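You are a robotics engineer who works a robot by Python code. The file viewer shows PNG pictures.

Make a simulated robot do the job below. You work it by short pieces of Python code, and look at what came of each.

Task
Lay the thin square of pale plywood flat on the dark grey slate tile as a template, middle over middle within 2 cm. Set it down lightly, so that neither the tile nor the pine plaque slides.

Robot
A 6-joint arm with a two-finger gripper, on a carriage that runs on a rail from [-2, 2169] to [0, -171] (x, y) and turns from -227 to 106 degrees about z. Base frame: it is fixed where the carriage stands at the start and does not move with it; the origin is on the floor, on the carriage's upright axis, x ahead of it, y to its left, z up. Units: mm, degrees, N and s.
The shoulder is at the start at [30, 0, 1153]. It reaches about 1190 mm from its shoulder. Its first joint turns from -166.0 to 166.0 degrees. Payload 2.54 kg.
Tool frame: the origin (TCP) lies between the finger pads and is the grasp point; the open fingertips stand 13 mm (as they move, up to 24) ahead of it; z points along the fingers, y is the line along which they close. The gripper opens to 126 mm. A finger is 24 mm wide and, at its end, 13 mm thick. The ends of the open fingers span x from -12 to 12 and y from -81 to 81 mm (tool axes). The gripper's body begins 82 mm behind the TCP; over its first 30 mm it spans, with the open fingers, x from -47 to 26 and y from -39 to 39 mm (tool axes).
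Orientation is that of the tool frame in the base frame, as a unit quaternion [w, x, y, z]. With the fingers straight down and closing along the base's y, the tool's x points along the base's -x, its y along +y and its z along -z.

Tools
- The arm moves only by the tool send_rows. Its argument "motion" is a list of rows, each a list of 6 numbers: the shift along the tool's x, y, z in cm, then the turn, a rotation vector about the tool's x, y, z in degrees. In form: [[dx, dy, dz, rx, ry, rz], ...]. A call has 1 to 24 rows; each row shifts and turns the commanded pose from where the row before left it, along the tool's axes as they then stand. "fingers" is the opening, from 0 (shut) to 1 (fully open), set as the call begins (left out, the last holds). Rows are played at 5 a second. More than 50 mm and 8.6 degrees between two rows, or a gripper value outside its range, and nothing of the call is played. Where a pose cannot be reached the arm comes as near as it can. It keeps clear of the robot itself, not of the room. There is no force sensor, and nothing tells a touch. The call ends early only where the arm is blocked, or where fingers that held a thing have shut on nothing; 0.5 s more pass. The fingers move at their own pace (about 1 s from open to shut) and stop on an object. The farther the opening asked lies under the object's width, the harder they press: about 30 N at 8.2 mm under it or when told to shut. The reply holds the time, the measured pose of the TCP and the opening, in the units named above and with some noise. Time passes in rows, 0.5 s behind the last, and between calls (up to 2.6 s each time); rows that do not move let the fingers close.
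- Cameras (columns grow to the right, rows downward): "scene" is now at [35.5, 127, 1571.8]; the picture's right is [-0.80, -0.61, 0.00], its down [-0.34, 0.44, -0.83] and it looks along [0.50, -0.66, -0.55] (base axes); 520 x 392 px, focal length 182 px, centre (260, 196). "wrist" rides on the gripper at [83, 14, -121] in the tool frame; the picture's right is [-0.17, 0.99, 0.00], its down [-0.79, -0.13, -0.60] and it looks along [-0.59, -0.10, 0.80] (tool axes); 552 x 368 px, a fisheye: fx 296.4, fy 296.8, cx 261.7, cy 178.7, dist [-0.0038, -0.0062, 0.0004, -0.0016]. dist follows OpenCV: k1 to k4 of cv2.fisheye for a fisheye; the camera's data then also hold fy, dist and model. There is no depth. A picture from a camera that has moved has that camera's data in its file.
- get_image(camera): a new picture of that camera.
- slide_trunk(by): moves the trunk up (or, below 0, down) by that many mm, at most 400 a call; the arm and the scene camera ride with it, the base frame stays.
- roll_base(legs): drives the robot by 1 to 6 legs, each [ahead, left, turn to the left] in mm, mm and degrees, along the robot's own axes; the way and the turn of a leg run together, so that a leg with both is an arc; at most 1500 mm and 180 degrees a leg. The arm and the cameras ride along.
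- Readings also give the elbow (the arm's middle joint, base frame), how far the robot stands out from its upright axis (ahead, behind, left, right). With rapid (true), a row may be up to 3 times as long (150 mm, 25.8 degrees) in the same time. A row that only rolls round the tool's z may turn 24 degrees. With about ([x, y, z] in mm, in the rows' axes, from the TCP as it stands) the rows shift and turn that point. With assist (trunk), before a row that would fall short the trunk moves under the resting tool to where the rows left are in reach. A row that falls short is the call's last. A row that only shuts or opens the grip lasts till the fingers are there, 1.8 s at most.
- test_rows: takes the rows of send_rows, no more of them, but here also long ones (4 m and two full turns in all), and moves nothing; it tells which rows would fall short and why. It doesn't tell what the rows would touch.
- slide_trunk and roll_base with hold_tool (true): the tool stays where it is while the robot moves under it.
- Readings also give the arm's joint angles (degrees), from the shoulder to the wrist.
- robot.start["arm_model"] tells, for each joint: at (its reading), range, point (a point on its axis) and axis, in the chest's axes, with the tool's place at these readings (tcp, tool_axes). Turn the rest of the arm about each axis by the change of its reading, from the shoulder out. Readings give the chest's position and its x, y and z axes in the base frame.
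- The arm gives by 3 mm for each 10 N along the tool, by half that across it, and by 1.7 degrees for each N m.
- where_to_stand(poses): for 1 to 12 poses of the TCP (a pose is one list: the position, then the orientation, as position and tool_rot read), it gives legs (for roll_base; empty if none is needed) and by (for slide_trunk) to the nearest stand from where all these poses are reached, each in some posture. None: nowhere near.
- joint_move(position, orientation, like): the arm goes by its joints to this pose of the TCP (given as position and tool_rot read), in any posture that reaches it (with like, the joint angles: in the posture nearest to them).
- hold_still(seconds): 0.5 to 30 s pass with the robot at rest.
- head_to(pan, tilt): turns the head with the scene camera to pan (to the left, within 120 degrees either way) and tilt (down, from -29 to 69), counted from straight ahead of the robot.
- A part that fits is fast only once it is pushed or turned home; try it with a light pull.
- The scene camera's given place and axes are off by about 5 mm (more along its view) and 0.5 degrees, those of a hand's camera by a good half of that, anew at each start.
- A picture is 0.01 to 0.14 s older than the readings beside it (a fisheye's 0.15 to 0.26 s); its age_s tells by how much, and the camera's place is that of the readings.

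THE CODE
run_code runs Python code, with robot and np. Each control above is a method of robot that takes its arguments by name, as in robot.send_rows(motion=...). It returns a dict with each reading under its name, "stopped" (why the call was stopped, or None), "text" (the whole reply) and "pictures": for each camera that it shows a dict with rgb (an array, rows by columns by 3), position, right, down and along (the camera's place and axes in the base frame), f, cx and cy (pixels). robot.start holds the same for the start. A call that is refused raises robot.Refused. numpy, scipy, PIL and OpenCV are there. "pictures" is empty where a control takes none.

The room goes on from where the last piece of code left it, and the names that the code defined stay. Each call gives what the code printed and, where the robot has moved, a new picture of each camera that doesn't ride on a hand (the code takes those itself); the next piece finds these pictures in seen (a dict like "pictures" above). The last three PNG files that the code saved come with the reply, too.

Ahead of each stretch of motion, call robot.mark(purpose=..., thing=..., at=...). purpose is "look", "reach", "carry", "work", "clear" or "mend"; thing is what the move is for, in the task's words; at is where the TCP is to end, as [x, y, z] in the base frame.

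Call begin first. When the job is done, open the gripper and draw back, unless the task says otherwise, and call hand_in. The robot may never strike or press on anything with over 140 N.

Request:
begin()

```text
The code runs in /workdir/runs/start0.
time: 0.0
position: [162.0, -488.9, 1094.1]
tool_rot: [0.0, -0.001, 1.0, 0.0]
finger_gap: 124.7
joint angles: [74.8, 11.3, 0.0, 129.4, 0.0, 90.0, -74.8]
elbow: [54.9, -84.1, 1592.1]
trunk travel left (down, up): [-373.0, 117.0]
robot x, y, heading: [-2.4, -0.9, -0.2]
stands out: [238.0, 238.0, 2399.0, 570.0]
chest position: [1.0, -0.6, 1153.0]
chest axes: [[1.0, 0.0, 0.0], [0.0, 1.0, 0.0], [0.0, 0.0, 1.0]]
head pan, tilt: [-52.8, 33.7]
at 0 s; pictures: scene
```

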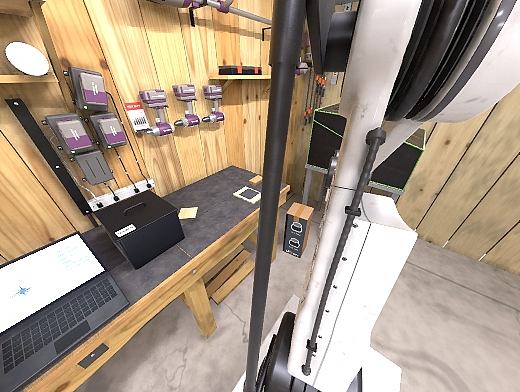

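```python
from PIL import Image
s=robot.start
for k,v in s.items():
    if k not in('pictures',): print(k,v)
for c,p in s['pictures'].items():
    print(c,{k:v for k,v in p.items() if k!='rgb'})
p=s['pictures']['scene']
Image.fromarray(p['rgb']).crop((150,150,310,260)).resize((1280,880),Image.BICUBIC).save('a.png')
w=robot.get_image(camera='wrist')
pw=w['pictures']['wrist']
print({k:v for k,v in pw.items() if k!='rgb'})
Image.fromarray(pw['rgb']).resize((1104,736),Image.BICUBIC).save('b.png')
```

```text
stopped None
text time: 0.0
position: [162.0, -488.9, 1094.1]
tool_rot: [0.0, -0.001, 1.0, 0.0]
finger_gap: 124.7
joint angles: [74.8, 11.3, 0.0, 129.4, 0.0, 90.0, -74.8]
elbow: [54.9, -84.1, 1592.1]
trunk travel left (down, up): [-373.0, 117.0]
robot x, y, heading: [-2.4, -0.9, -0.2]
stands out: [238.0, 238.0, 2399.0, 570.0]
chest position: [1.0, -0.6, 1153.0]
chest axes: [[1.0, 0.0, 0.0], [0.0, 1.0, 0.0], [0.0, 0.0, 1.0]]
head pan, tilt: [-52.8, 33.7]
time 0.0
position [162.0, -488.9, 1094.1]
tool_rot [0.0, -0.001, 1.0, 0.0]
finger_gap 124.7
joint angles [74.8, 11.3, 0.0, 129.4, 0.0, 90.0, -74.8]
elbow [54.9, -84.1, 1592.1]
trunk travel left (down, up) [-373.0, 117.0]
robot x, y, heading [-2.4, -0.9, -0.2]
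stands out [238.0, 238.0, 2399.0, 570.0]
chest position [1.0, -0.6, 1153.0]
chest axes [[1.0, 0.0, 0.0], [0.0, 1.0, 0.0], [0.0, 0.0, 1.0]]
head pan, tilt [-52.8, 33.7]
arm_model {'at': [74.78, 11.27, 0.0, 129.39, 0.0, 90.0, -74.78], 'range': [[-164.0, 164.0], [-52.0, 84.0], [0.0, 0.0], [28.0, 167.0], [-164.0, 164.0], [-115.0, 115.0], [-172.0, 172.0]], 'point': [[30.0, 0.0, -178.0], [30.0, 0.0, 0.0], [36.9, -25.3, 131.6], [52.9, -84.3, 438.6], [136.7, -392.1, 176.6], [163.0, -488.6, 176.6], [163.0, -488.6, 111.6]], 'axis': [[0.0, 0.0, -1.0], [0.0, 0.0, 0.0], [0.0, 0.0, 0.0], [0.0, 0.0, 0.0], [0.2626, -0.9649, 0.0], [0.9649, 0.2626, -0.0001], [0.0, 0.0, -1.0]], 'slides': [False, False, False, False, False, False, False], 'tcp': [163.0, -488.6, -59.1], 'tool_axes': [[-1.0, 0.0, 0.0], [0.0, 1.0, 0.0], [0.0, 0.0, -1.0]]}
scene {'position': array([  35.5,  127. , 1571.8]), 'right': array([-0.7961, -0.6052,  0.    ]), 'down': array([-0.3357,  0.4417, -0.832 ]), 'along': array([ 0.5035, -0.6623, -0.5548]), 'f': 182.4, 'cx': 260.0, 'cy': 196.0, 'age_s': 0.034}
wrist {'position': array([  81. , -475. , 1215.7]), 'right': array([0.1668, 0.986 , 0.0013]), 'down': array([ 0.79  , -0.1344,  0.5982]), 'along': array([ 0.59  , -0.0986, -0.8014]), 'f': 296.4, 'cx': 261.7, 'cy': 178.7, 'fy': 296.8, 'dist': array([-0.0038, -0.0062,  0.0004, -0.0016]), 'model': 'fisheye', 'age_s': 0.188}
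{'position': array([  81. , -475. , 1215.7]), 'right': array([0.1668, 0.986 , 0.0013]), 'down': array([ 0.79  , -0.1344,  0.5982]), 'along': array([ 0.59  , -0.0986, -0.8014]), 'f': 296.4, 'cx': 261.7, 'cy': 178.7, 'fy': 296.8, 'dist': array([-0.0038, -0.0062,  0.0004, -0.0016]), 'model': 'fisheye', 'age_s': 0.188}
at 0 s; pictures: a.png, b.png
```

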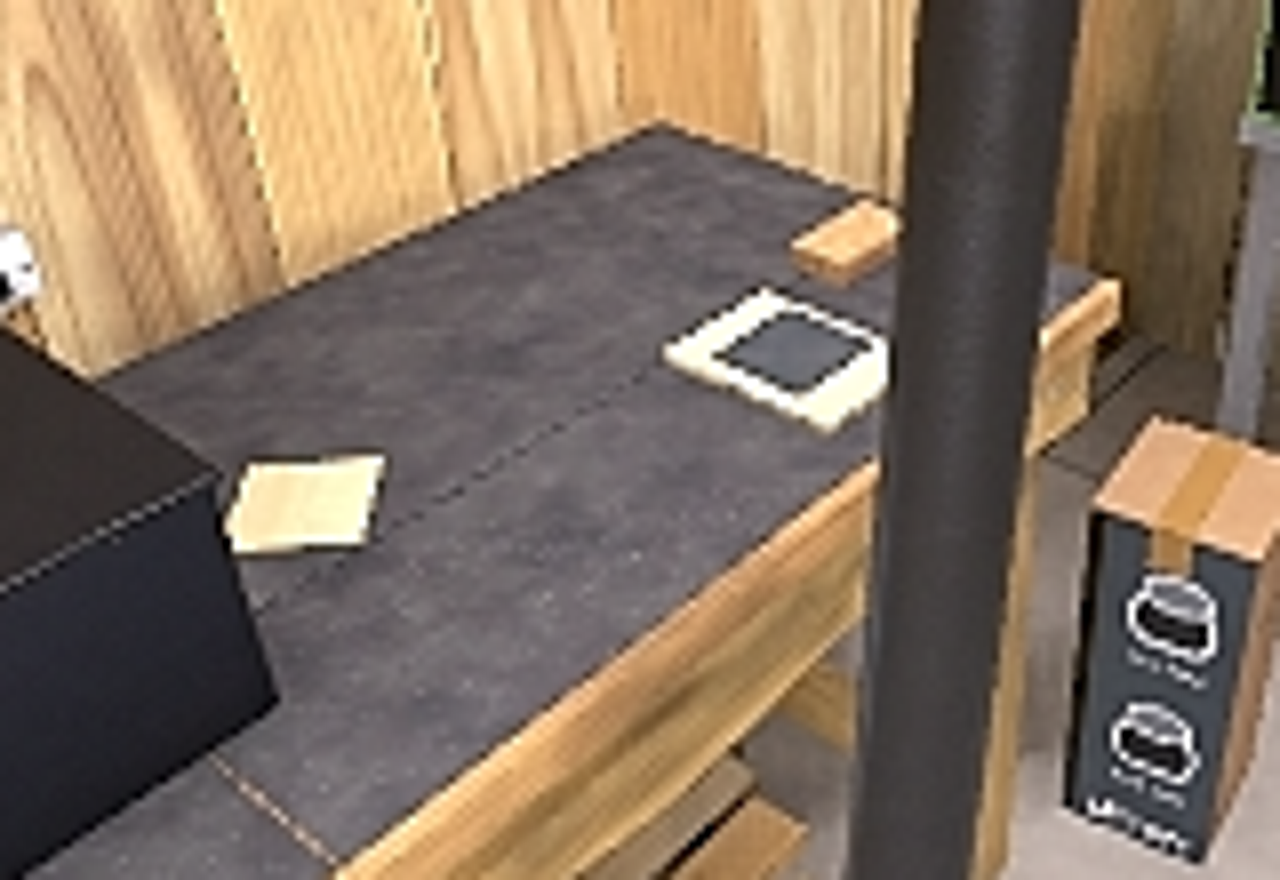

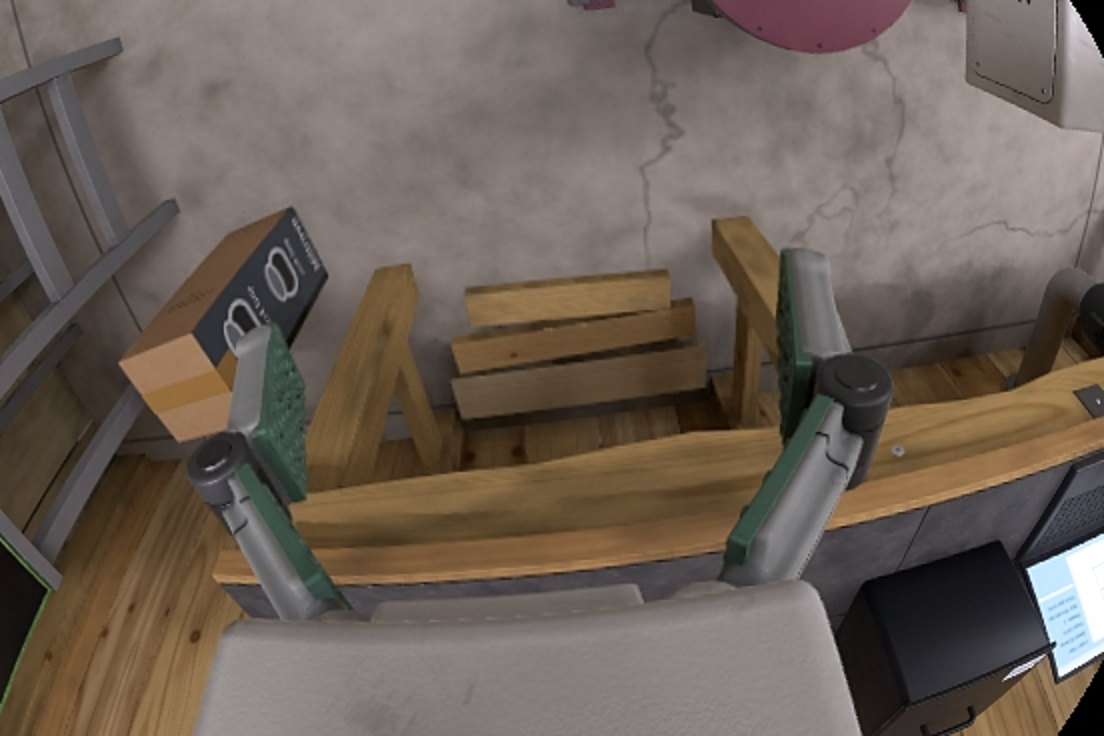

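```python
import cv2
from scipy.spatial.transform import Rotation as R
def ray(p,u,v):
    if p.get('model')=='fisheye':
        K=np.array([[p['f'],0,p['cx']],[0,p['fy'],p['cy']],[0,0,1.]])
        x,y=cv2.fisheye.undistortPoints(np.array([[[u,v]]],float),K,np.array(p['dist'],float))[0,0]
    else:
        x=(u-p['cx'])/p['f'];y=(v-p['cy'])/p['f']
    d=x*np.array(p['right'])+y*np.array(p['down'])+np.array(p['along'])
    return np.array(p['position'],float),d/np.linalg.norm(d)
def onz(p,u,v,z):
    o,d=ray(p,u,v);return o+d*(z-o[2])/d[2]
def tri(*rs):
    A=np.zeros((3,3));b=np.zeros(3)
    for o,d in rs:
        M=np.eye(3)-np.outer(d,d);A+=M;b+=M@o
    x=np.linalg.solve(A,b)
    return x,[np.linalg.norm(np.cross(x-o,d)) for o,d in rs]
def proj(p,X):
    X=np.atleast_2d(X)-p['position']
    c=np.c_[X@p['right'],X@p['down'],X@p['along']]
    if p.get('model')=='fisheye':
        r=np.hypot(c[:,0],c[:,1]);th=np.arctan2(r,c[:,2]);k=p['dist']
        td=th*(1+k[0]*th**2+k[1]*th**4+k[2]*th**6+k[3]*th**8)
        return np.c_[p['cx']+p['f']*td*c[:,0]/r,p['cy']+p['fy']*td*c[:,1]/r]
    return np.c_[p['cx']+p['f']*c[:,0]/c[:,2],p['cy']+p['f']*c[:,1]/c[:,2]]
def crop(p,box,k,name):
    Image.fromarray(p['rgb']).crop(box).resize(((box[2]-box[0])*k,(box[3]-box[1])*k),Image.BICUBIC).save(name)
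np.set_printoptions(precision=1,suppress=True)
ps0=p;pw0=pw
print('corner',tri(ray(p,150+1118/8-.5,150+281/8-.5),ray(pw,216/2-.5,579/2-.5)))
print('seam',tri(ray(p,150+338/8-.5,150+868/8-.5),ray(pw,929/2-.5,505/2-.5)))
print('box',tri(ray(p,150+278/8-.5,150+703/8-.5),ray(pw,862/2-.5,583/2-.5)))
Image.fromarray(p['rgb']).resize((1560,1176),Image.BICUBIC).save('a.png')
```

```text
corner (array([ 558.8, -910.2,  906.1]), [np.float64(2.439198176943556), np.float64(2.4391981769434263)])
seam (array([ 599.1, -107.3,  885. ]), [np.float64(0.12465509350026126), np.float64(0.12465509350000185)])
box (array([ 733.1, -159.2,  889.1]), [np.float64(1.2637095044952986), np.float64(1.263709504495285)])
at 0 s; pictures: a.png
```

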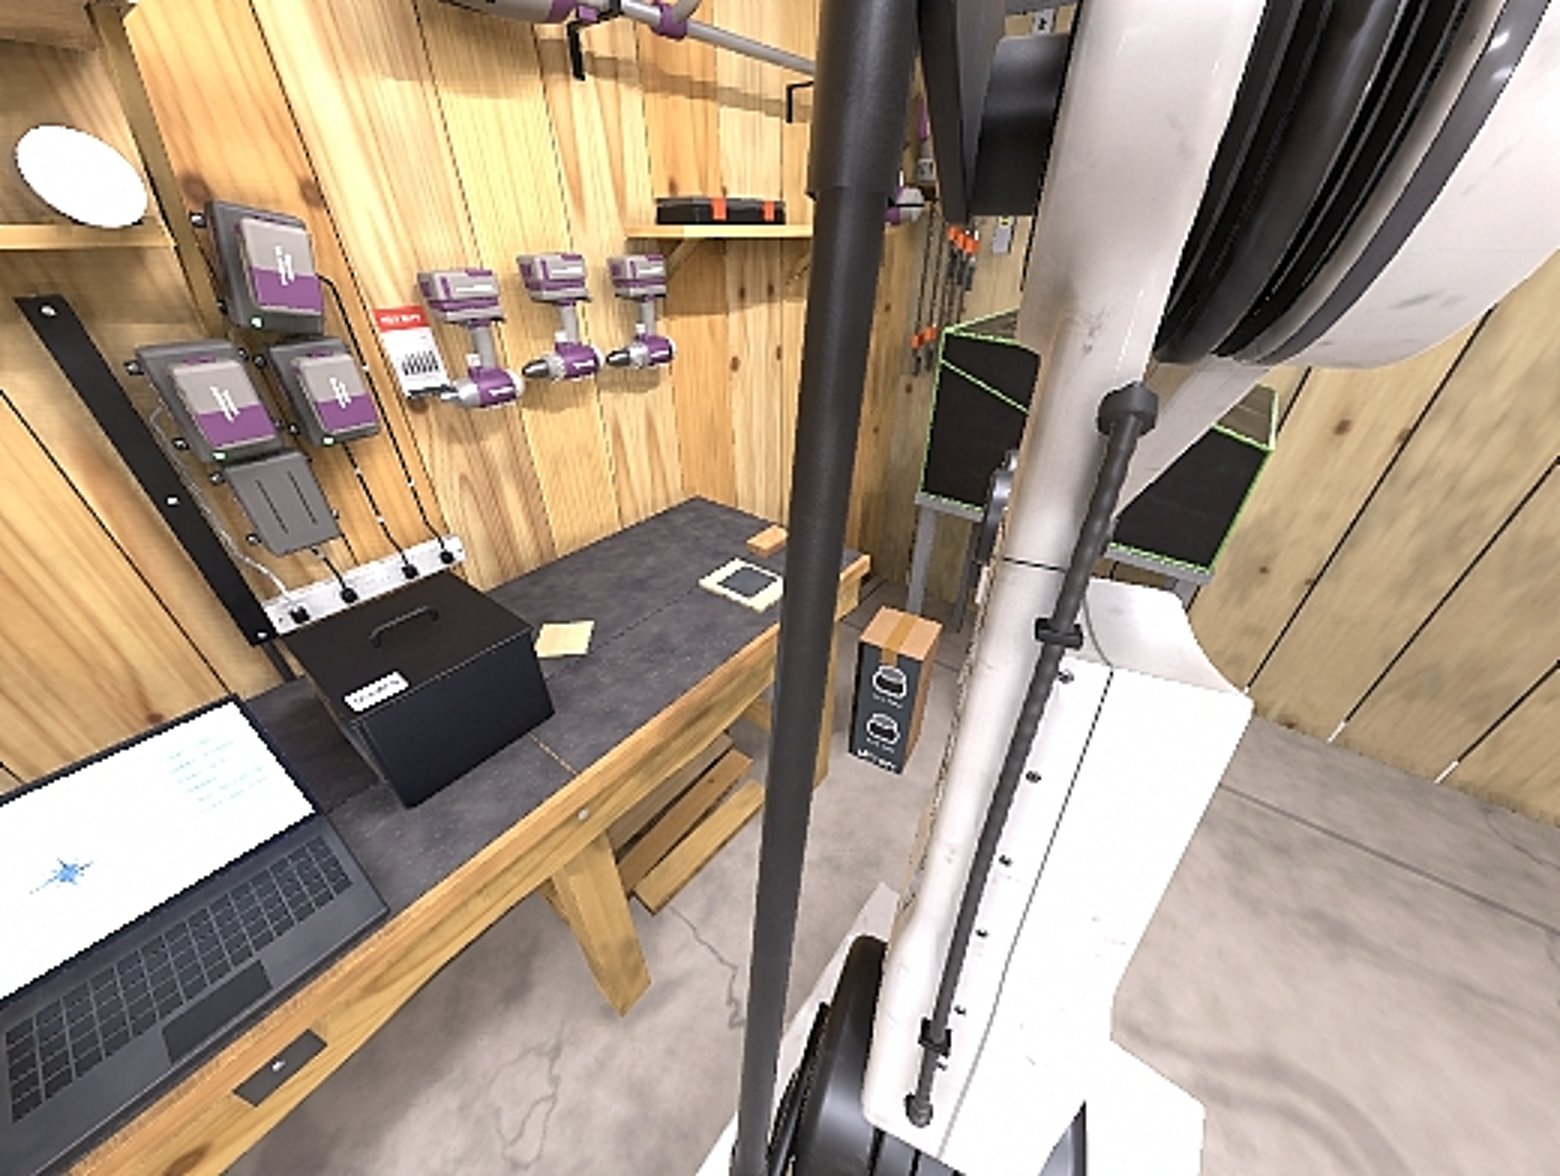

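```python
def S(u,v,z): return onz(ps0,150+u/8-.5,150+v/8-.5,z)
for z in (880,890,900):
  print('z',z)
  for n,pts,dz in (('ply',[(246,463),(386,455),(367,544),(222,553)],4),('plaque',[(764,288),(664,350),(826,421)],15),('tile',[(785,308),(712,354),(805,395),(875,345)],22),('block',[(793,245),(866,201),(842,270)],25),('bench',[(661,122),(1118,281),(338,868),(98,379)],0)):
    P=np.array([S(u,v,z+dz) for u,v in pts]);print(n,P.tolist() if 0 else P.round(0).tolist(),P.mean(0),np.linalg.norm(P-np.roll(P,1,0),axis=1))
b=S(278,703,890);print(b)
for z in (1000,1020,1040,1060):print(S(218,472,z),onz(ps0,450/3,568/3,z))
crop(ps0,(170,198,210,228),24,'a.png');crop(ps0,(226,170,270,210),24,'b.png')
```

```text
z 880
ply [[977.0, -293.0, 884.0], [899.0, -365.0, 884.0], [821.0, -290.0, 884.0], [896.0, -221.0, 884.0]] [ 898.4 -292.1  884. ] [108.4 106.3 108.  101.4]
plaque [[821.0, -725.0, 895.0], [820.0, -594.0, 895.0], [644.0, -597.0, 895.0]] [ 761.6 -638.6  895. ] [218.3 130.7 176.1]
tile [[775.0, -701.0, 902.0], [775.0, -607.0, 902.0], [674.0, -607.0, 902.0], [675.0, -701.0, 902.0]] [ 724.7 -653.9  902. ] [100.5  94.2 101.4  93.7]
block [[840.0, -789.0, 905.0], [841.0, -903.0, 905.0], [774.0, -780.0, 905.0]] [ 818.5 -824.3  905. ] [ 67.3 113.8 140.4]
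bench [[1181.0, -956.0, 880.0], [581.0, -955.0, 880.0], [603.0, -109.0, 880.0], [1188.0, -287.0, 880.0]] [ 888.3 -576.8  880. ] [669.5 599.8 846.8 611. ]
z 890
ply [[964.0, -287.0, 894.0], [887.0, -358.0, 894.0], [810.0, -284.0, 894.0], [883.0, -216.0, 894.0]] [ 885.9 -286.   894. ] [106.8 104.8 106.4 100. ]
plaque [[809.0, -712.0, 905.0], [808.0, -583.0, 905.0], [635.0, -586.0, 905.0]] [ 750.9 -627.3  905. ] [215.1 128.8 173.5]
tile [[764.0, -688.0, 912.0], [764.0, -596.0, 912.0], [664.0, -596.0, 912.0], [665.0, -689.0, 912.0]] [ 714.4 -642.3  912. ] [99.  92.8 99.9 92.3]
block [[828.0, -776.0, 915.0], [829.0, -888.0, 915.0], [763.0, -767.0, 915.0]] [ 806.8 -810.1  915. ] [ 66.3 112.1 138.3]
bench [[1165.0, -941.0, 890.0], [573.0, -940.0, 890.0], [595.0, -106.0, 890.0], [1171.0, -281.0, 890.0]] [ 876.  -566.7  890. ] [659.8 591.1 834.5 602.2]
z 900
ply [[950.0, -280.0, 904.0], [874.0, -351.0, 904.0], [799.0, -278.0, 904.0], [871.0, -211.0, 904.0]] [ 873.3 -280.   904. ] [105.3 103.3 104.9  98.5]
plaque [[798.0, -700.0, 915.0], [797.0, -573.0, 915.0], [626.0, -576.0, 915.0]] [ 740.2 -616.   915. ] [211.9 126.9 170.9]
tile [[753.0, -676.0, 922.0], [753.0, -585.0, 922.0], [655.0, -585.0, 922.0], [655.0, -676.0, 922.0]] [ 704.1 -630.6  922. ] [97.5 91.4 98.4 90.9]
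block [[816.0, -762.0, 925.0], [817.0, -872.0, 925.0], [752.0, -753.0, 925.0]] [ 795.1 -795.8  925. ] [ 65.3 110.4 136.1]
bench [[1148.0, -925.0, 900.0], [566.0, -924.0, 900.0], [587.0, -102.0, 900.0], [1154.0, -275.0, 900.0]] [ 863.7 -556.5  900. ] [650.1 582.5 822.3 593.4]
[ 730.5 -158.   890. ]
[ 824.2 -205.5 1000. ] [1121.4 -214.8 1000. ]
[ 796.6 -193.9 1020. ] [1083.4 -202.9 1020. ]
[ 769.  -182.3 1040. ] [1045.4 -190.9 1040. ]
[ 741.4 -170.6 1060. ] [1007.5 -178.9 1060. ]
at 0 s; pictures: a.png, b.png
```

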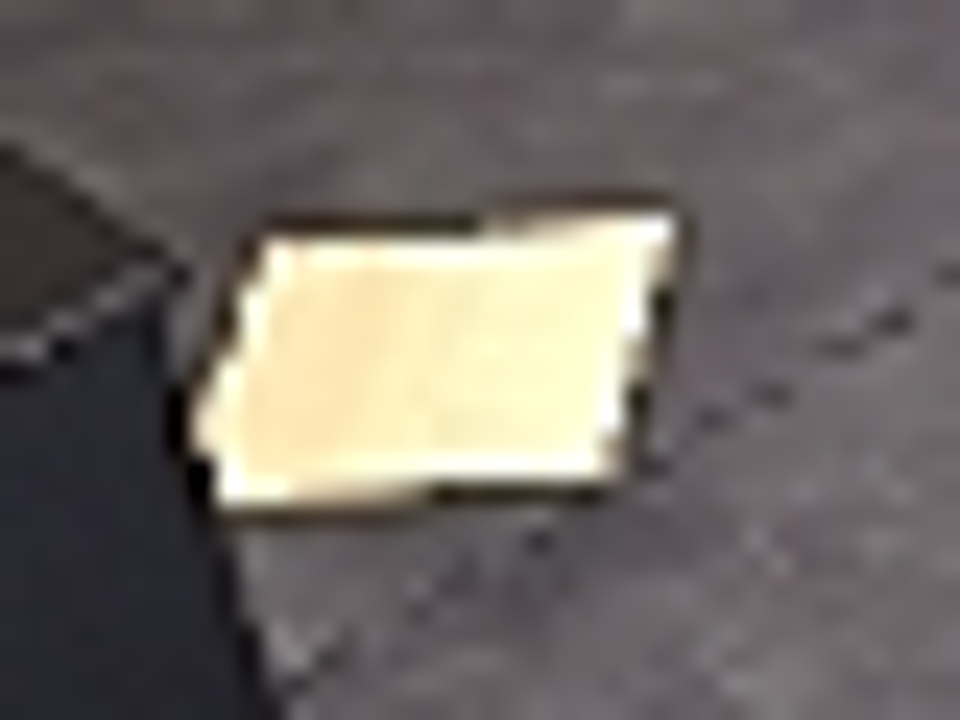

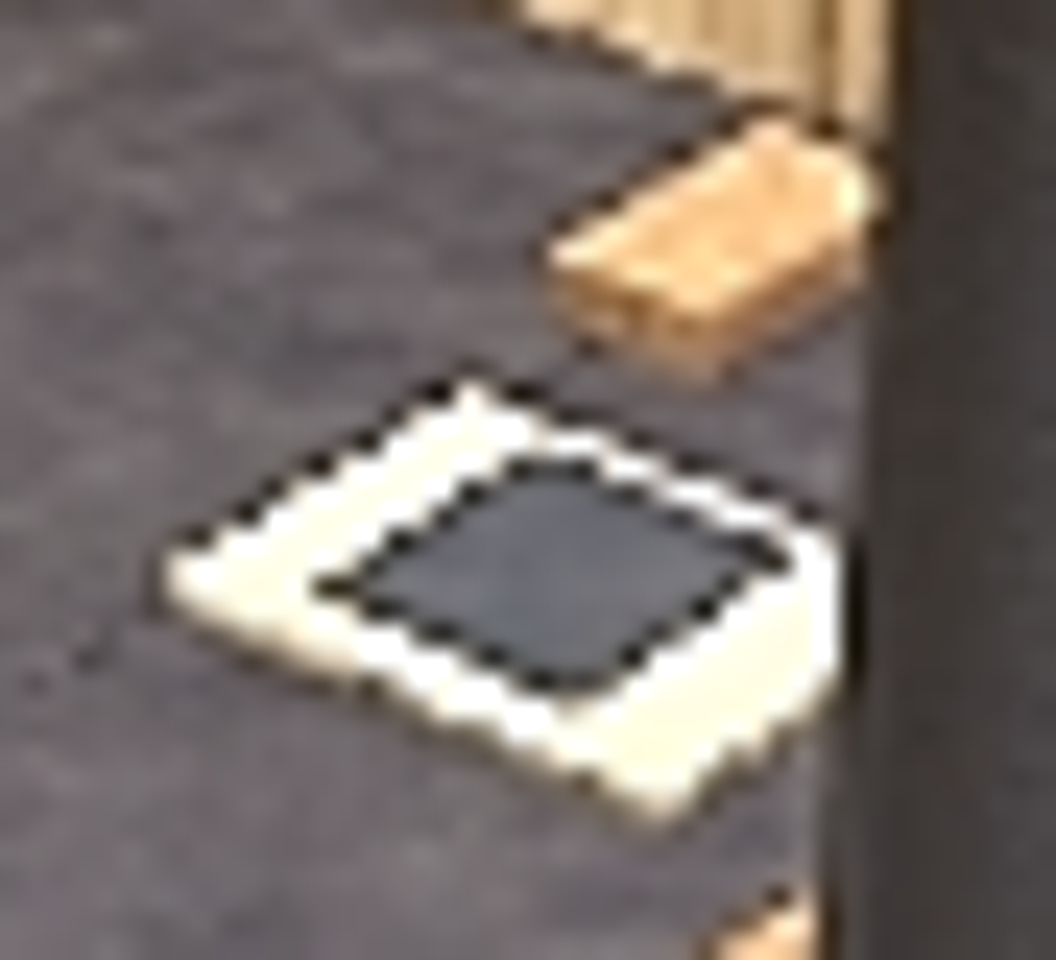

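```python
def Rq(q): return R.from_quat([q[1],q[2],q[3],q[0]])
R0=R.from_matrix(np.diag([-1,1,-1.]))
def Ry(yaw): return R.from_euler('z',yaw,degrees=True)*R0
cmdP=np.array(s['position']);cmdR=Rq(s['tool_rot'])
def rows_from(poses,P=None,Q=None):
    P=cmdP if P is None else P;Q=cmdR if Q is None else Q
    rows=[]
    for p_,q_ in poses:
        rows.append(list(Q.inv().apply(p_-P)/10)+list((Q.inv()*q_).as_rotvec(degrees=True)));P,Q=p_,q_
    return [[float(x) for x in r] for r in rows]
def line(P1,Q1,n,ease=True):
    P1=np.array(P1,float);rv=(cmdR.inv()*Q1).as_rotvec();out=[]
    for i in range(1,n+1):
        t=i/n
        if ease:t=0.5*t+0.5*(t*t*(3-2*t))
        out.append((cmdP+(P1-cmdP)*t,cmdR*R.from_rotvec(rv*t)))
    return out
def go(poses,**kw):
    global cmdP,cmdR
    r=robot.send_rows(motion=rows_from(poses),**kw)
    cmdP,cmdR=poses[-1]
    print(r['text']);print('cmd',cmdP,'stopped',r['stopped'])
    return r
Q0=Rq(s['tool_rot'])
def wcam(P,Q):
    c=dict(pw0);T=Q*Q0.inv()
    c['position']=np.array(P)+T.apply(pw0['position']-np.array(s['position']))
    for k in('right','down','along'):c[k]=T.apply(pw0[k])
    return c
ply=np.array([[964,-287,894],[887,-358,894],[810,-284,894],[883,-216,894.]])
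tile=np.array([[764,-688,912],[764,-596,912],[664,-596,912],[665,-689,912.]])
for P,y in(((560,-410,1094),20),((620,-400,1090),25),((680,-390,1080),25),((700,-380,1080),35),((886,-286,1000),45),((886,-286,960),45)):
    c=wcam(P,Ry(y));print(P,y,proj(c,ply).round().tolist(),proj(c,tile).round().tolist())
print(robot.test_rows(motion=rows_from([(np.array([620,-400,1090.]),Ry(25)),(np.array([886,-286,1000.]),Ry(45)),(np.array([886,-286,905.]),Ry(45)),(np.array([886,-286,980.]),Ry(45)),(np.array([714,-642,930.]),Ry(0))]))['text'])
```

```text
(560, -410, 1094) 20 [[286.0, 285.0], [257.0, 258.0], [311.0, 234.0], [334.0, 264.0]] [[60.0, 182.0], [111.0, 192.0], [102.0, 131.0], [46.0, 125.0]]
(620, -400, 1090) 25 [[271.0, 270.0], [243.0, 236.0], [303.0, 211.0], [325.0, 248.0]] [[36.0, 134.0], [88.0, 146.0], [87.0, 74.0], [29.0, 67.0]]
(680, -390, 1080) 25 [[276.0, 254.0], [245.0, 213.0], [313.0, 182.0], [336.0, 228.0]] [[22.0, 97.0], [76.0, 107.0], [77.0, 24.0], [19.0, 23.0]]
(700, -380, 1080) 35 [[243.0, 245.0], [217.0, 197.0], [292.0, 174.0], [308.0, 226.0]] [[10.0, 42.0], [63.0, 59.0], [83.0, -27.0], [24.0, -35.0]]
(886, -286, 1000) 45 [[211.0, 157.0], [184.0, 45.0], [322.0, 19.0], [328.0, 133.0]] [[4.0, -146.0], [45.0, -156.0], [120.0, -216.0], [68.0, -197.0]]
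(886, -286, 960) 45 [[205.0, 184.0], [170.0, 57.0], [334.0, 25.0], [338.0, 158.0]] [[-12.0, -142.0], [24.0, -159.0], [109.0, -216.0], [60.0, -189.0]]
every row is in reach
at 0 s; pictures: scene
```

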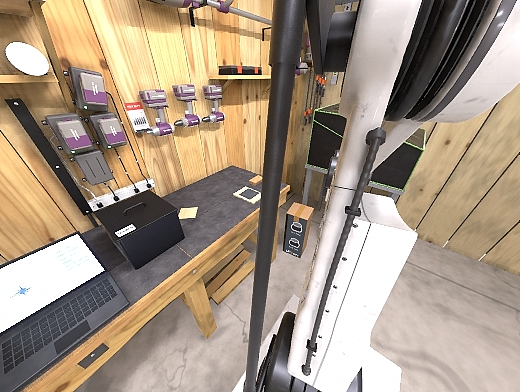

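```python
robot.mark(purpose='reach',thing='thin square of pale plywood',at=[640,-385,1085])
r=go(line([640,-385,1085],Ry(25),14))
w1=robot.get_image(camera='wrist');pw1=w1['pictures']['wrist'];print(w1['text'])
crop(pw1,(0,0,552,368),3,'a.png')
```

```text
time: 3.5
position: [639.6, -385.8, 1083.2]
tool_rot: [-0.002, -0.217, 0.976, -0.001]
finger_gap: 124.7
joint angles: [32.3, 35.5, 0.0, 118.6, 0.0, 90.0, -57.4]
elbow: [249.8, -139.9, 1515.0]
joints allow a turn about the tool's z of: [230.0, -110.0]
trunk travel left (down, up): [-373.0, 117.0]
robot x, y, heading: [-2.4, -0.9, -0.2]
stands out: [693.0, 238.0, 2399.0, 464.0]
chest position: [1.1, -0.7, 1153.0]
chest axes: [[1.0, 0.0, -0.0001], [0.0, 1.0, 0.0001], [0.0001, -0.0001, 1.0]]
head pan, tilt: [-52.8, 33.7]
cmd [ 640. -385. 1085.] stopped None
taken
at 3 s; pictures: scene, a.png
```

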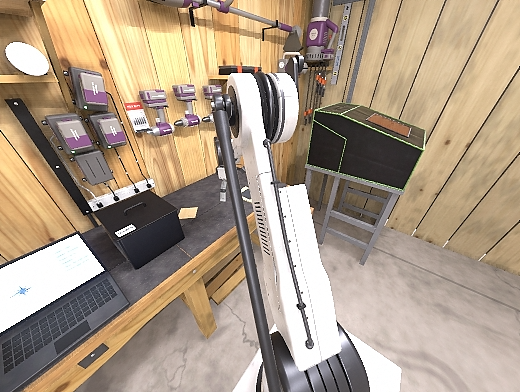

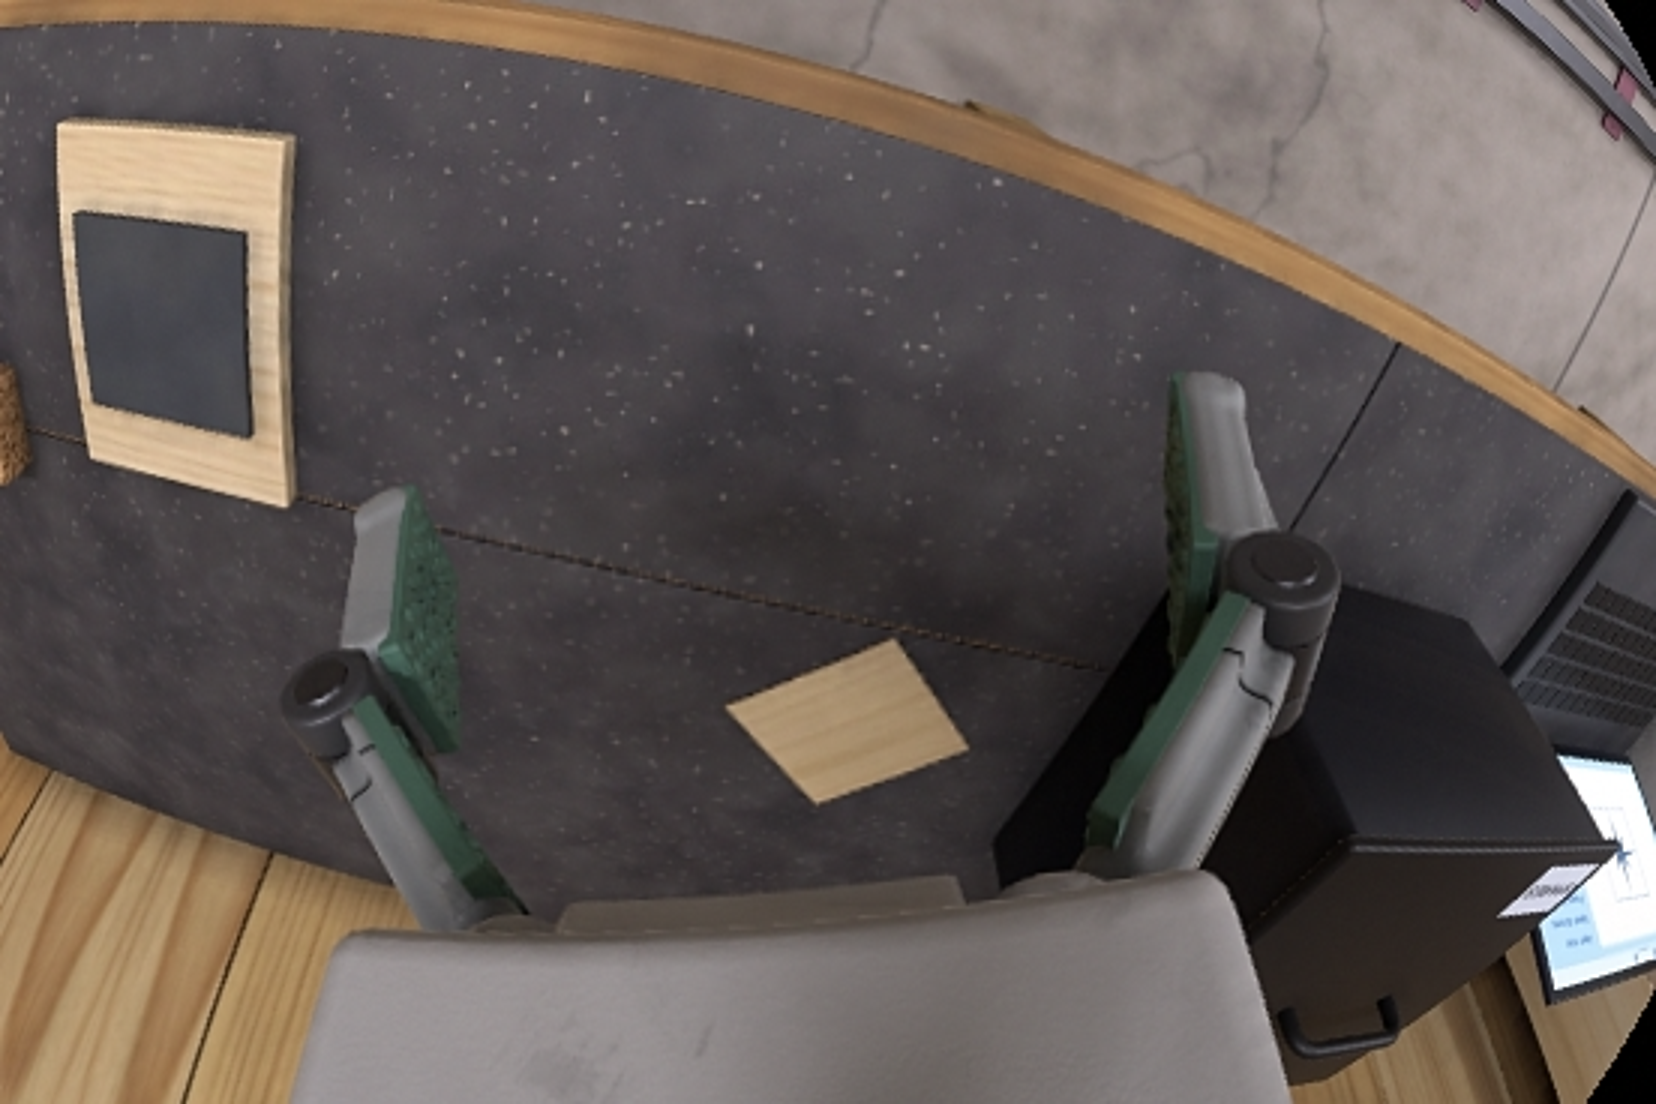

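```python
def avgpic(n=6,cam='wrist'):
    ps=[robot.get_image(camera=cam)['pictures'][cam] for _ in range(n)]
    q=dict(ps[-1]);q['rgb']=np.mean([a['rgb'] for a in ps],0).round().astype(np.uint8)
    for k in('position','right','down','along'):q[k]=np.mean([a[k] for a in ps],0)
    print([a['position'].tolist() for a in ps])
    return q
pw1=avgpic()
U=lambda L,k=3:[(u/k-.5,v/k-.5) for u,v in L]
ply1=U([(817,804),(725,708),(895,638),(969,748)])
tile1=U([(93,403),(250,437),(245,233),(76,212)])
plyS=[(150+u/8-.5,150+v/8-.5) for u,v in [(246,463),(386,455),(367,544),(222,553)]]
tileS=[(150+u/8-.5,150+v/8-.5) for u,v in [(785,308),(712,354),(805,395),(875,345)]]
for a,b in zip(ply1+tile1,plyS+tileS):print(tri(ray(pw1,*a),ray(ps0,*b)))
for z in(885,895,905):
  for L,dz in((ply1,0),(tile1,15)):
    P=np.array([onz(pw1,*a,z+dz) for a in L]);print(P.round().tolist(),P.mean(0),np.linalg.norm(P-np.roll(P,1,0),axis=1))
print('box',[onz(pw1,*a,890) for a in U([(997,840),(1165,595)])])
crop(pw1,(230,200,335,280),12,'a.png');crop(pw1,(0,30,110,180),8,'b.png')
```

```text
[[559.9, -409.1, 1205.0], [559.9, -409.1, 1205.0], [559.9, -409.1, 1205.0], [559.9, -409.1, 1205.0], [559.9, -409.1, 1205.0], [559.9, -409.1, 1205.0]]
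(array([ 953.1, -281.9,  901.4]), [np.float64(0.2203292977872865), np.float64(0.2203292977872233)])
(array([ 879.2, -351.8,  904.2]), [np.float64(3.362688089261175), np.float64(3.3626880892612103)])
(array([ 817.2, -284.5,  895. ]), [np.float64(5.603476997058502), np.float64(5.603476997058421)])
(array([ 885.9, -215.8,  896.1]), [np.float64(3.310792731691482), np.float64(3.3107927316913996)])
(array([ 795. , -711.6,  886.9]), [np.float64(7.948805405707783), np.float64(7.948805405707899)])
(array([ 768.7, -589.4,  915.4]), [np.float64(7.834180128502373), np.float64(7.834180128502541)])
(array([ 686.8, -606.6,  894.2]), [np.float64(10.321691768189819), np.float64(10.32169176818949)])
(array([ 700.2, -723.5,  874.9]), [np.float64(8.064145054912823), np.float64(8.064145054912537)])
[[974.0, -275.0, 885.0], [905.0, -347.0, 885.0], [833.0, -278.0, 885.0], [903.0, -207.0, 885.0]] [ 903.5 -276.7  885. ] [98.7 99.8 99.9 99.5]
[[789.0, -692.0, 900.0], [788.0, -595.0, 900.0], [691.0, -595.0, 900.0], [691.0, -691.0, 900.0]] [ 739.6 -643.2  900. ] [97.9 96.8 97.1 96. ]
[[961.0, -279.0, 895.0], [894.0, -349.0, 895.0], [824.0, -282.0, 895.0], [892.0, -213.0, 895.0]] [ 892.8 -280.9  895. ] [95.6 96.7 96.8 96.3]
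[[782.0, -683.0, 910.0], [780.0, -589.0, 910.0], [686.0, -589.0, 910.0], [687.0, -681.0, 910.0]] [ 733.8 -635.5  910. ] [94.6 93.6 93.9 92.8]
[[948.0, -284.0, 905.0], [883.0, -351.0, 905.0], [816.0, -286.0, 905.0], [881.0, -219.0, 905.0]] [ 882.1 -285.   905. ] [92.5 93.5 93.7 93.2]
[[774.0, -674.0, 920.0], [773.0, -583.0, 920.0], [682.0, -582.0, 920.0], [683.0, -672.0, 920.0]] [ 727.9 -627.9  920. ] [91.4 90.5 90.7 89.7]
box [array([ 979.5, -153.1,  890. ]), array([ 768.2, -156.5,  890. ])]
at 3 s; pictures: a.png, b.png
```

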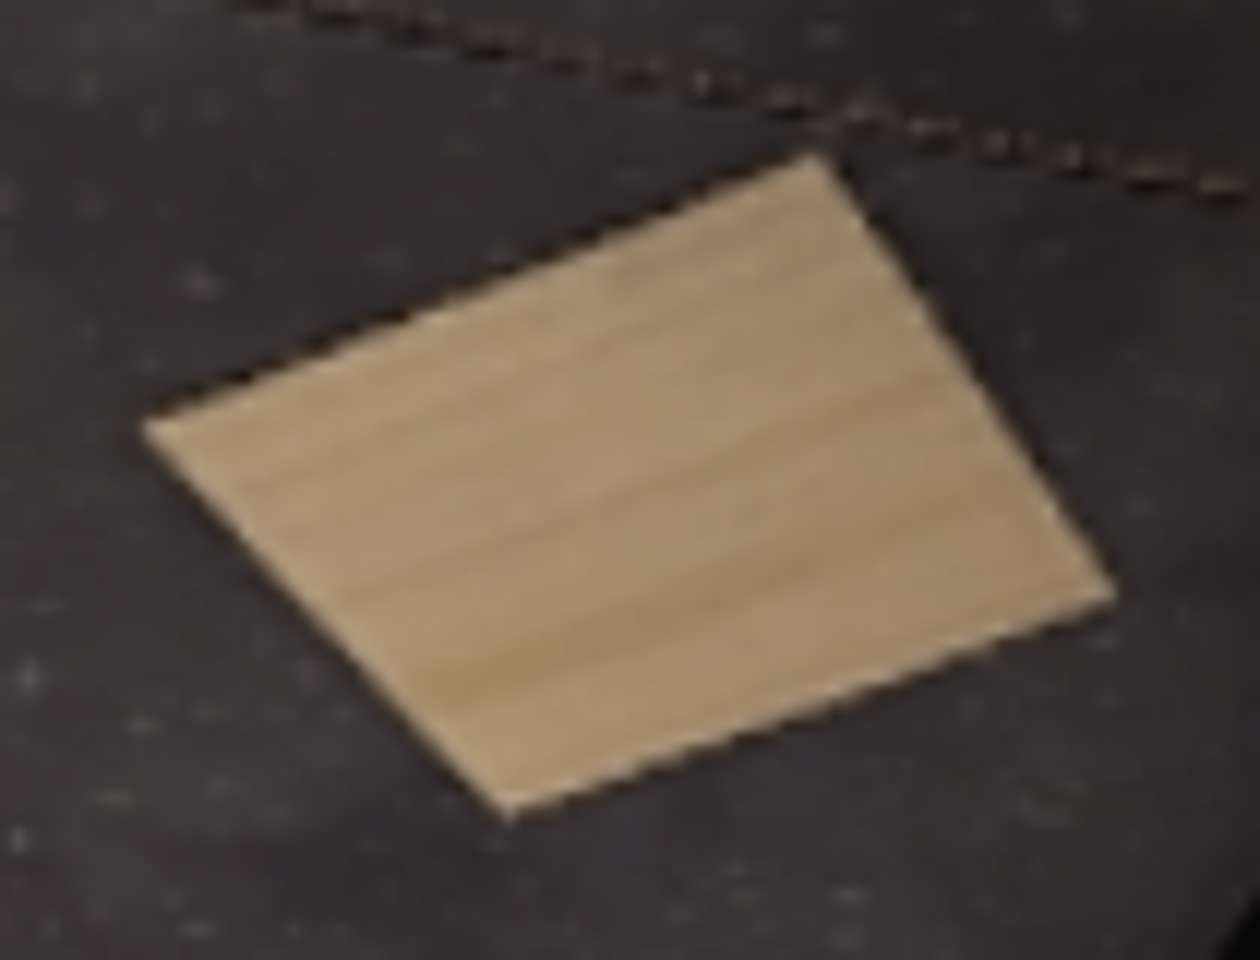

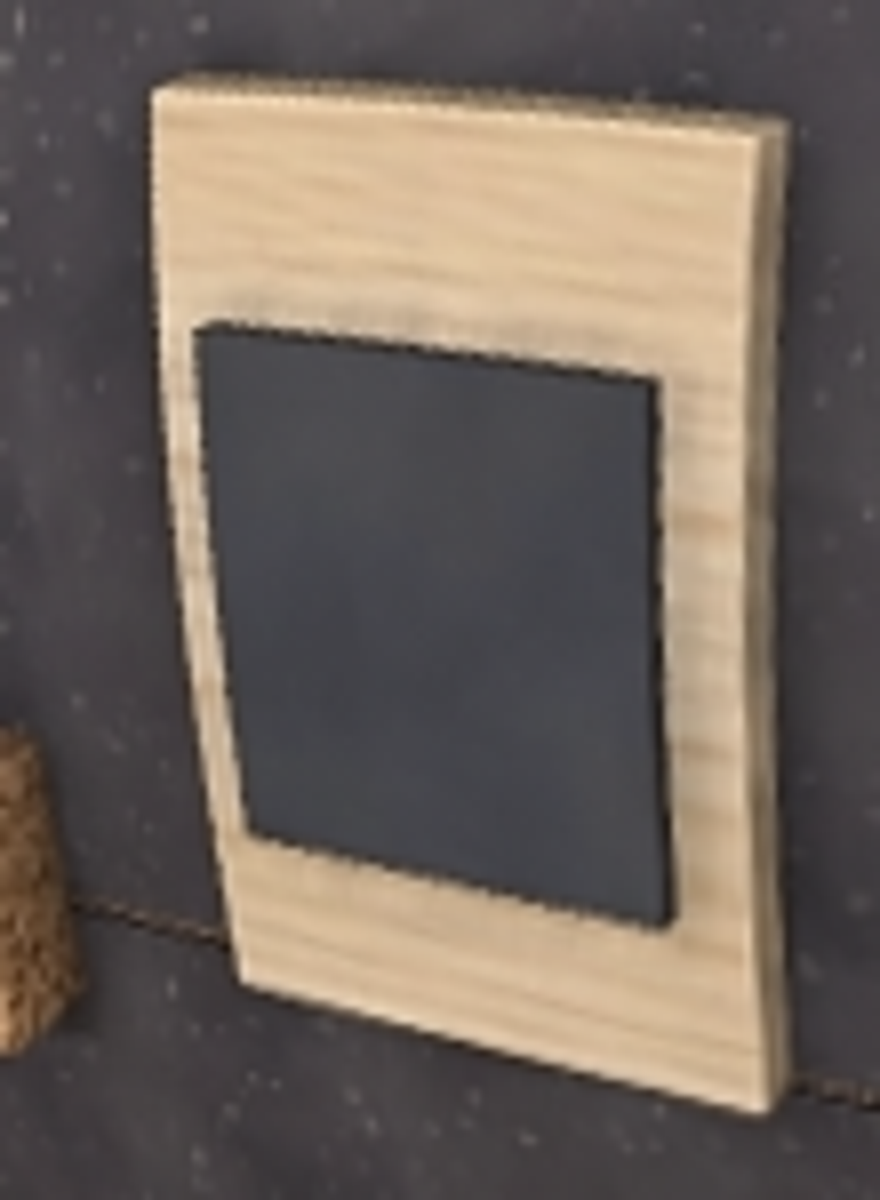

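```python
robot.mark(purpose='reach',thing='thin square of pale plywood',at=[893,-281,960])
poses=line([893,-281,960],Ry(46),11)
r=go(poses,fingers=114/126)
pw2=avgpic();r2=r
crop(pw2,(0,0,552,368),3,'a.png')
```

```text
time: 6.2
position: [896.1, -284.1, 959.2]
tool_rot: [-0.002, -0.388, 0.922, 0.001]
finger_gap: 112.7
joint angles: [18.1, 68.8, 0.0, 106.8, -0.1, 90.3, -63.8]
elbow: [426.7, -129.8, 1315.1]
joints allow a turn about the tool's z of: [230.0, -100.0]
trunk travel left (down, up): [-373.0, 117.0]
robot x, y, heading: [-2.4, -0.9, -0.2]
stands out: [956.0, 238.0, 2399.0, 401.0]
chest position: [0.8, -0.6, 1153.0]
chest axes: [[1.0, 0.0, 0.0002], [0.0, 1.0, 0.0], [-0.0002, 0.0, 1.0]]
head pan, tilt: [-52.8, 33.7]
cmd [ 893. -281.  960.] stopped None
[[828.8, -334.6, 1080.4], [828.8, -334.6, 1080.4], [828.8, -334.6, 1080.4], [828.8, -334.6, 1080.4], [828.8, -334.6, 1080.4], [828.8, -334.6, 1080.4]]
at 6 s; pictures: scene, a.png
```

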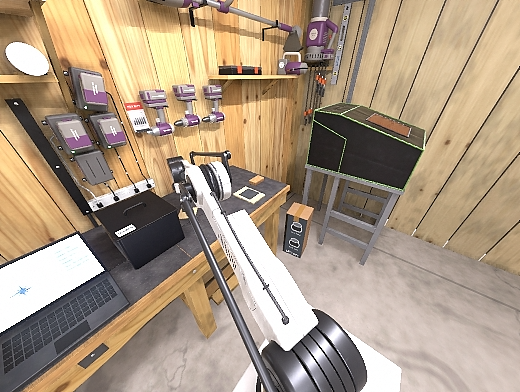

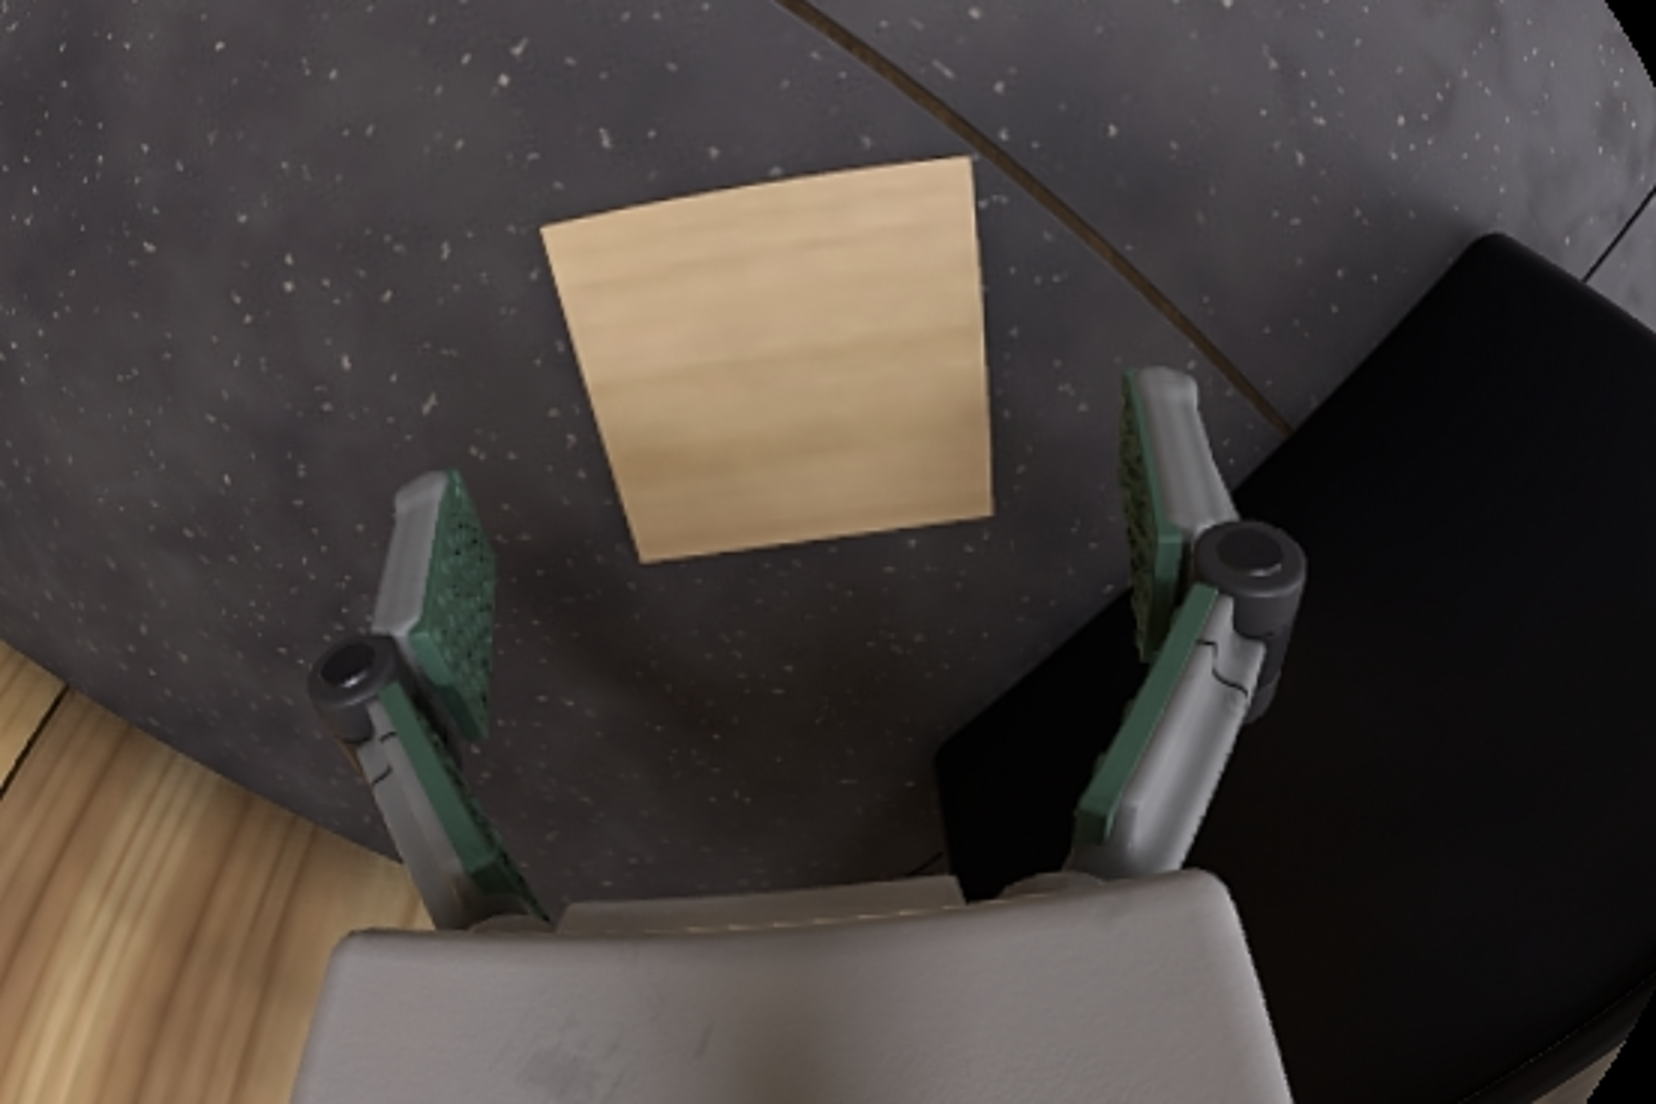

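```python
from scipy.ndimage import map_coordinates
from scipy.optimize import least_squares
def fitquad(p,uv,z,sign=1,half=3.5):
    # subpixel edges; returns corner rays
    g=p['rgb'][...,0].astype(float)
    C=np.array([onz(p,*a,z) for a in uv])
    for it in range(3):
        ns=[];cen=proj(p,C.mean(0))[0]
        for i in range(4):
            A,B=C[i],C[(i+1)%4];ds=[]
            for t in np.linspace(.1,.9,50):
                a=proj(p,A+(B-A)*t)[0];b=proj(p,A+(B-A)*(t+.01))[0]
                n=np.array([-(b-a)[1],(b-a)[0]]);n/=np.linalg.norm(n)
                if n@(a-cen)<0:n=-n
                ss=np.linspace(-half,half,71);pts=a+ss[:,None]*n
                v=sign*map_coordinates(g,[pts[:,1],pts[:,0]],order=1)
                mid=(v[:8].mean()+v[-8:].mean())/2
                k=np.where((v[:-1]>=mid)&(v[1:]<mid))[0]
                if len(k)==0:continue
                k=k[np.argmin(abs(k-35))]
                ds.append(ray(p,*(pts[k]+(pts[k+1]-pts[k])*(v[k]-mid)/(v[k]-v[k+1])))[1])
            ns.append(np.linalg.svd(np.array(ds))[2][-1])
        D=[]
        for i in range(4):
            d=np.cross(ns[i-1],ns[i]);d/=np.linalg.norm(d);d*=-np.sign(d[2]);D.append(d)
        C=np.array([p['position']+d*(z-p['position'][2])/d[2] for d in D])
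    return [tuple(a) for a in proj(p,C)]
ply2=fitquad(pw2,U([(643,564),(541,229),(970,156),(993,514)]),893)
ply1=fitquad(pw1,ply1,893)
np.set_printoptions(precision=2,suppress=True)
T=[tri(ray(pw1,*a),ray(pw2,*b)) for a,b in zip(ply1,ply2)]
for t in T:print(t)
P=np.array([t[0] for t in T]);print(P.mean(0),np.linalg.norm(P-np.roll(P,1,0),axis=1))
z=P[:,2].mean();P=np.array([onz(pw2,*a,z) for a in ply2]);print(P,P.mean(0),np.linalg.norm(P-np.roll(P,1,0),axis=1))
E=P-np.roll(P,1,0);print(np.degrees(np.arctan2(E[:,1],E[:,0]))%90)
g=robot.get_image(camera='wrist');print({k:v for k,v in g.items() if k!='pictures'})
def side(ps,boxes,k,name):
    ims=[np.hstack([np.array(Image.fromarray(p_['rgb']).crop(b).resize(((b[2]-b[0])*k,(b[3]-b[1])*k),Image.BICUBIC)) for b in boxes]) for p_ in ps]
    Image.fromarray((255*(np.vstack(ims)/255.)**.7).astype(np.uint8)).save(name)
side([pw1],[(90,145,175,265),(360,110,455,230)],8,'a.png')
side([pw2],[(90,145,175,265),(360,110,455,230)],8,'b.png')
```

```text
(array([ 978.38, -275.48,  881.84]), [np.float64(0.7260543428250024), np.float64(0.7260543428249653)])
(array([ 908.11, -346.99,  881.28]), [np.float64(0.41614625368096425), np.float64(0.41614625368087843)])
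(array([ 836.96, -276.34,  880.39]), [np.float64(0.3654898897235785), np.float64(0.36548988972362334)])
(array([ 907.93, -204.03,  880.23]), [np.float64(0.7425765594606175), np.float64(0.7425765594605558)])
[ 907.85 -275.71  880.93] [100.35 100.25 100.27 101.32]
[[ 979.15 -275.95  880.93]
 [ 908.43 -347.4   880.93]
 [ 836.98 -276.88  880.93]
 [ 907.48 -205.37  880.93]] [ 908.01 -276.4   880.93] [100.59 100.53 100.39 100.41]
[45.44 45.29 45.37 45.41]
{'stopped': None, 'text': 'taken', 'taken': ''}
at 6 s; pictures: a.png, b.png
```

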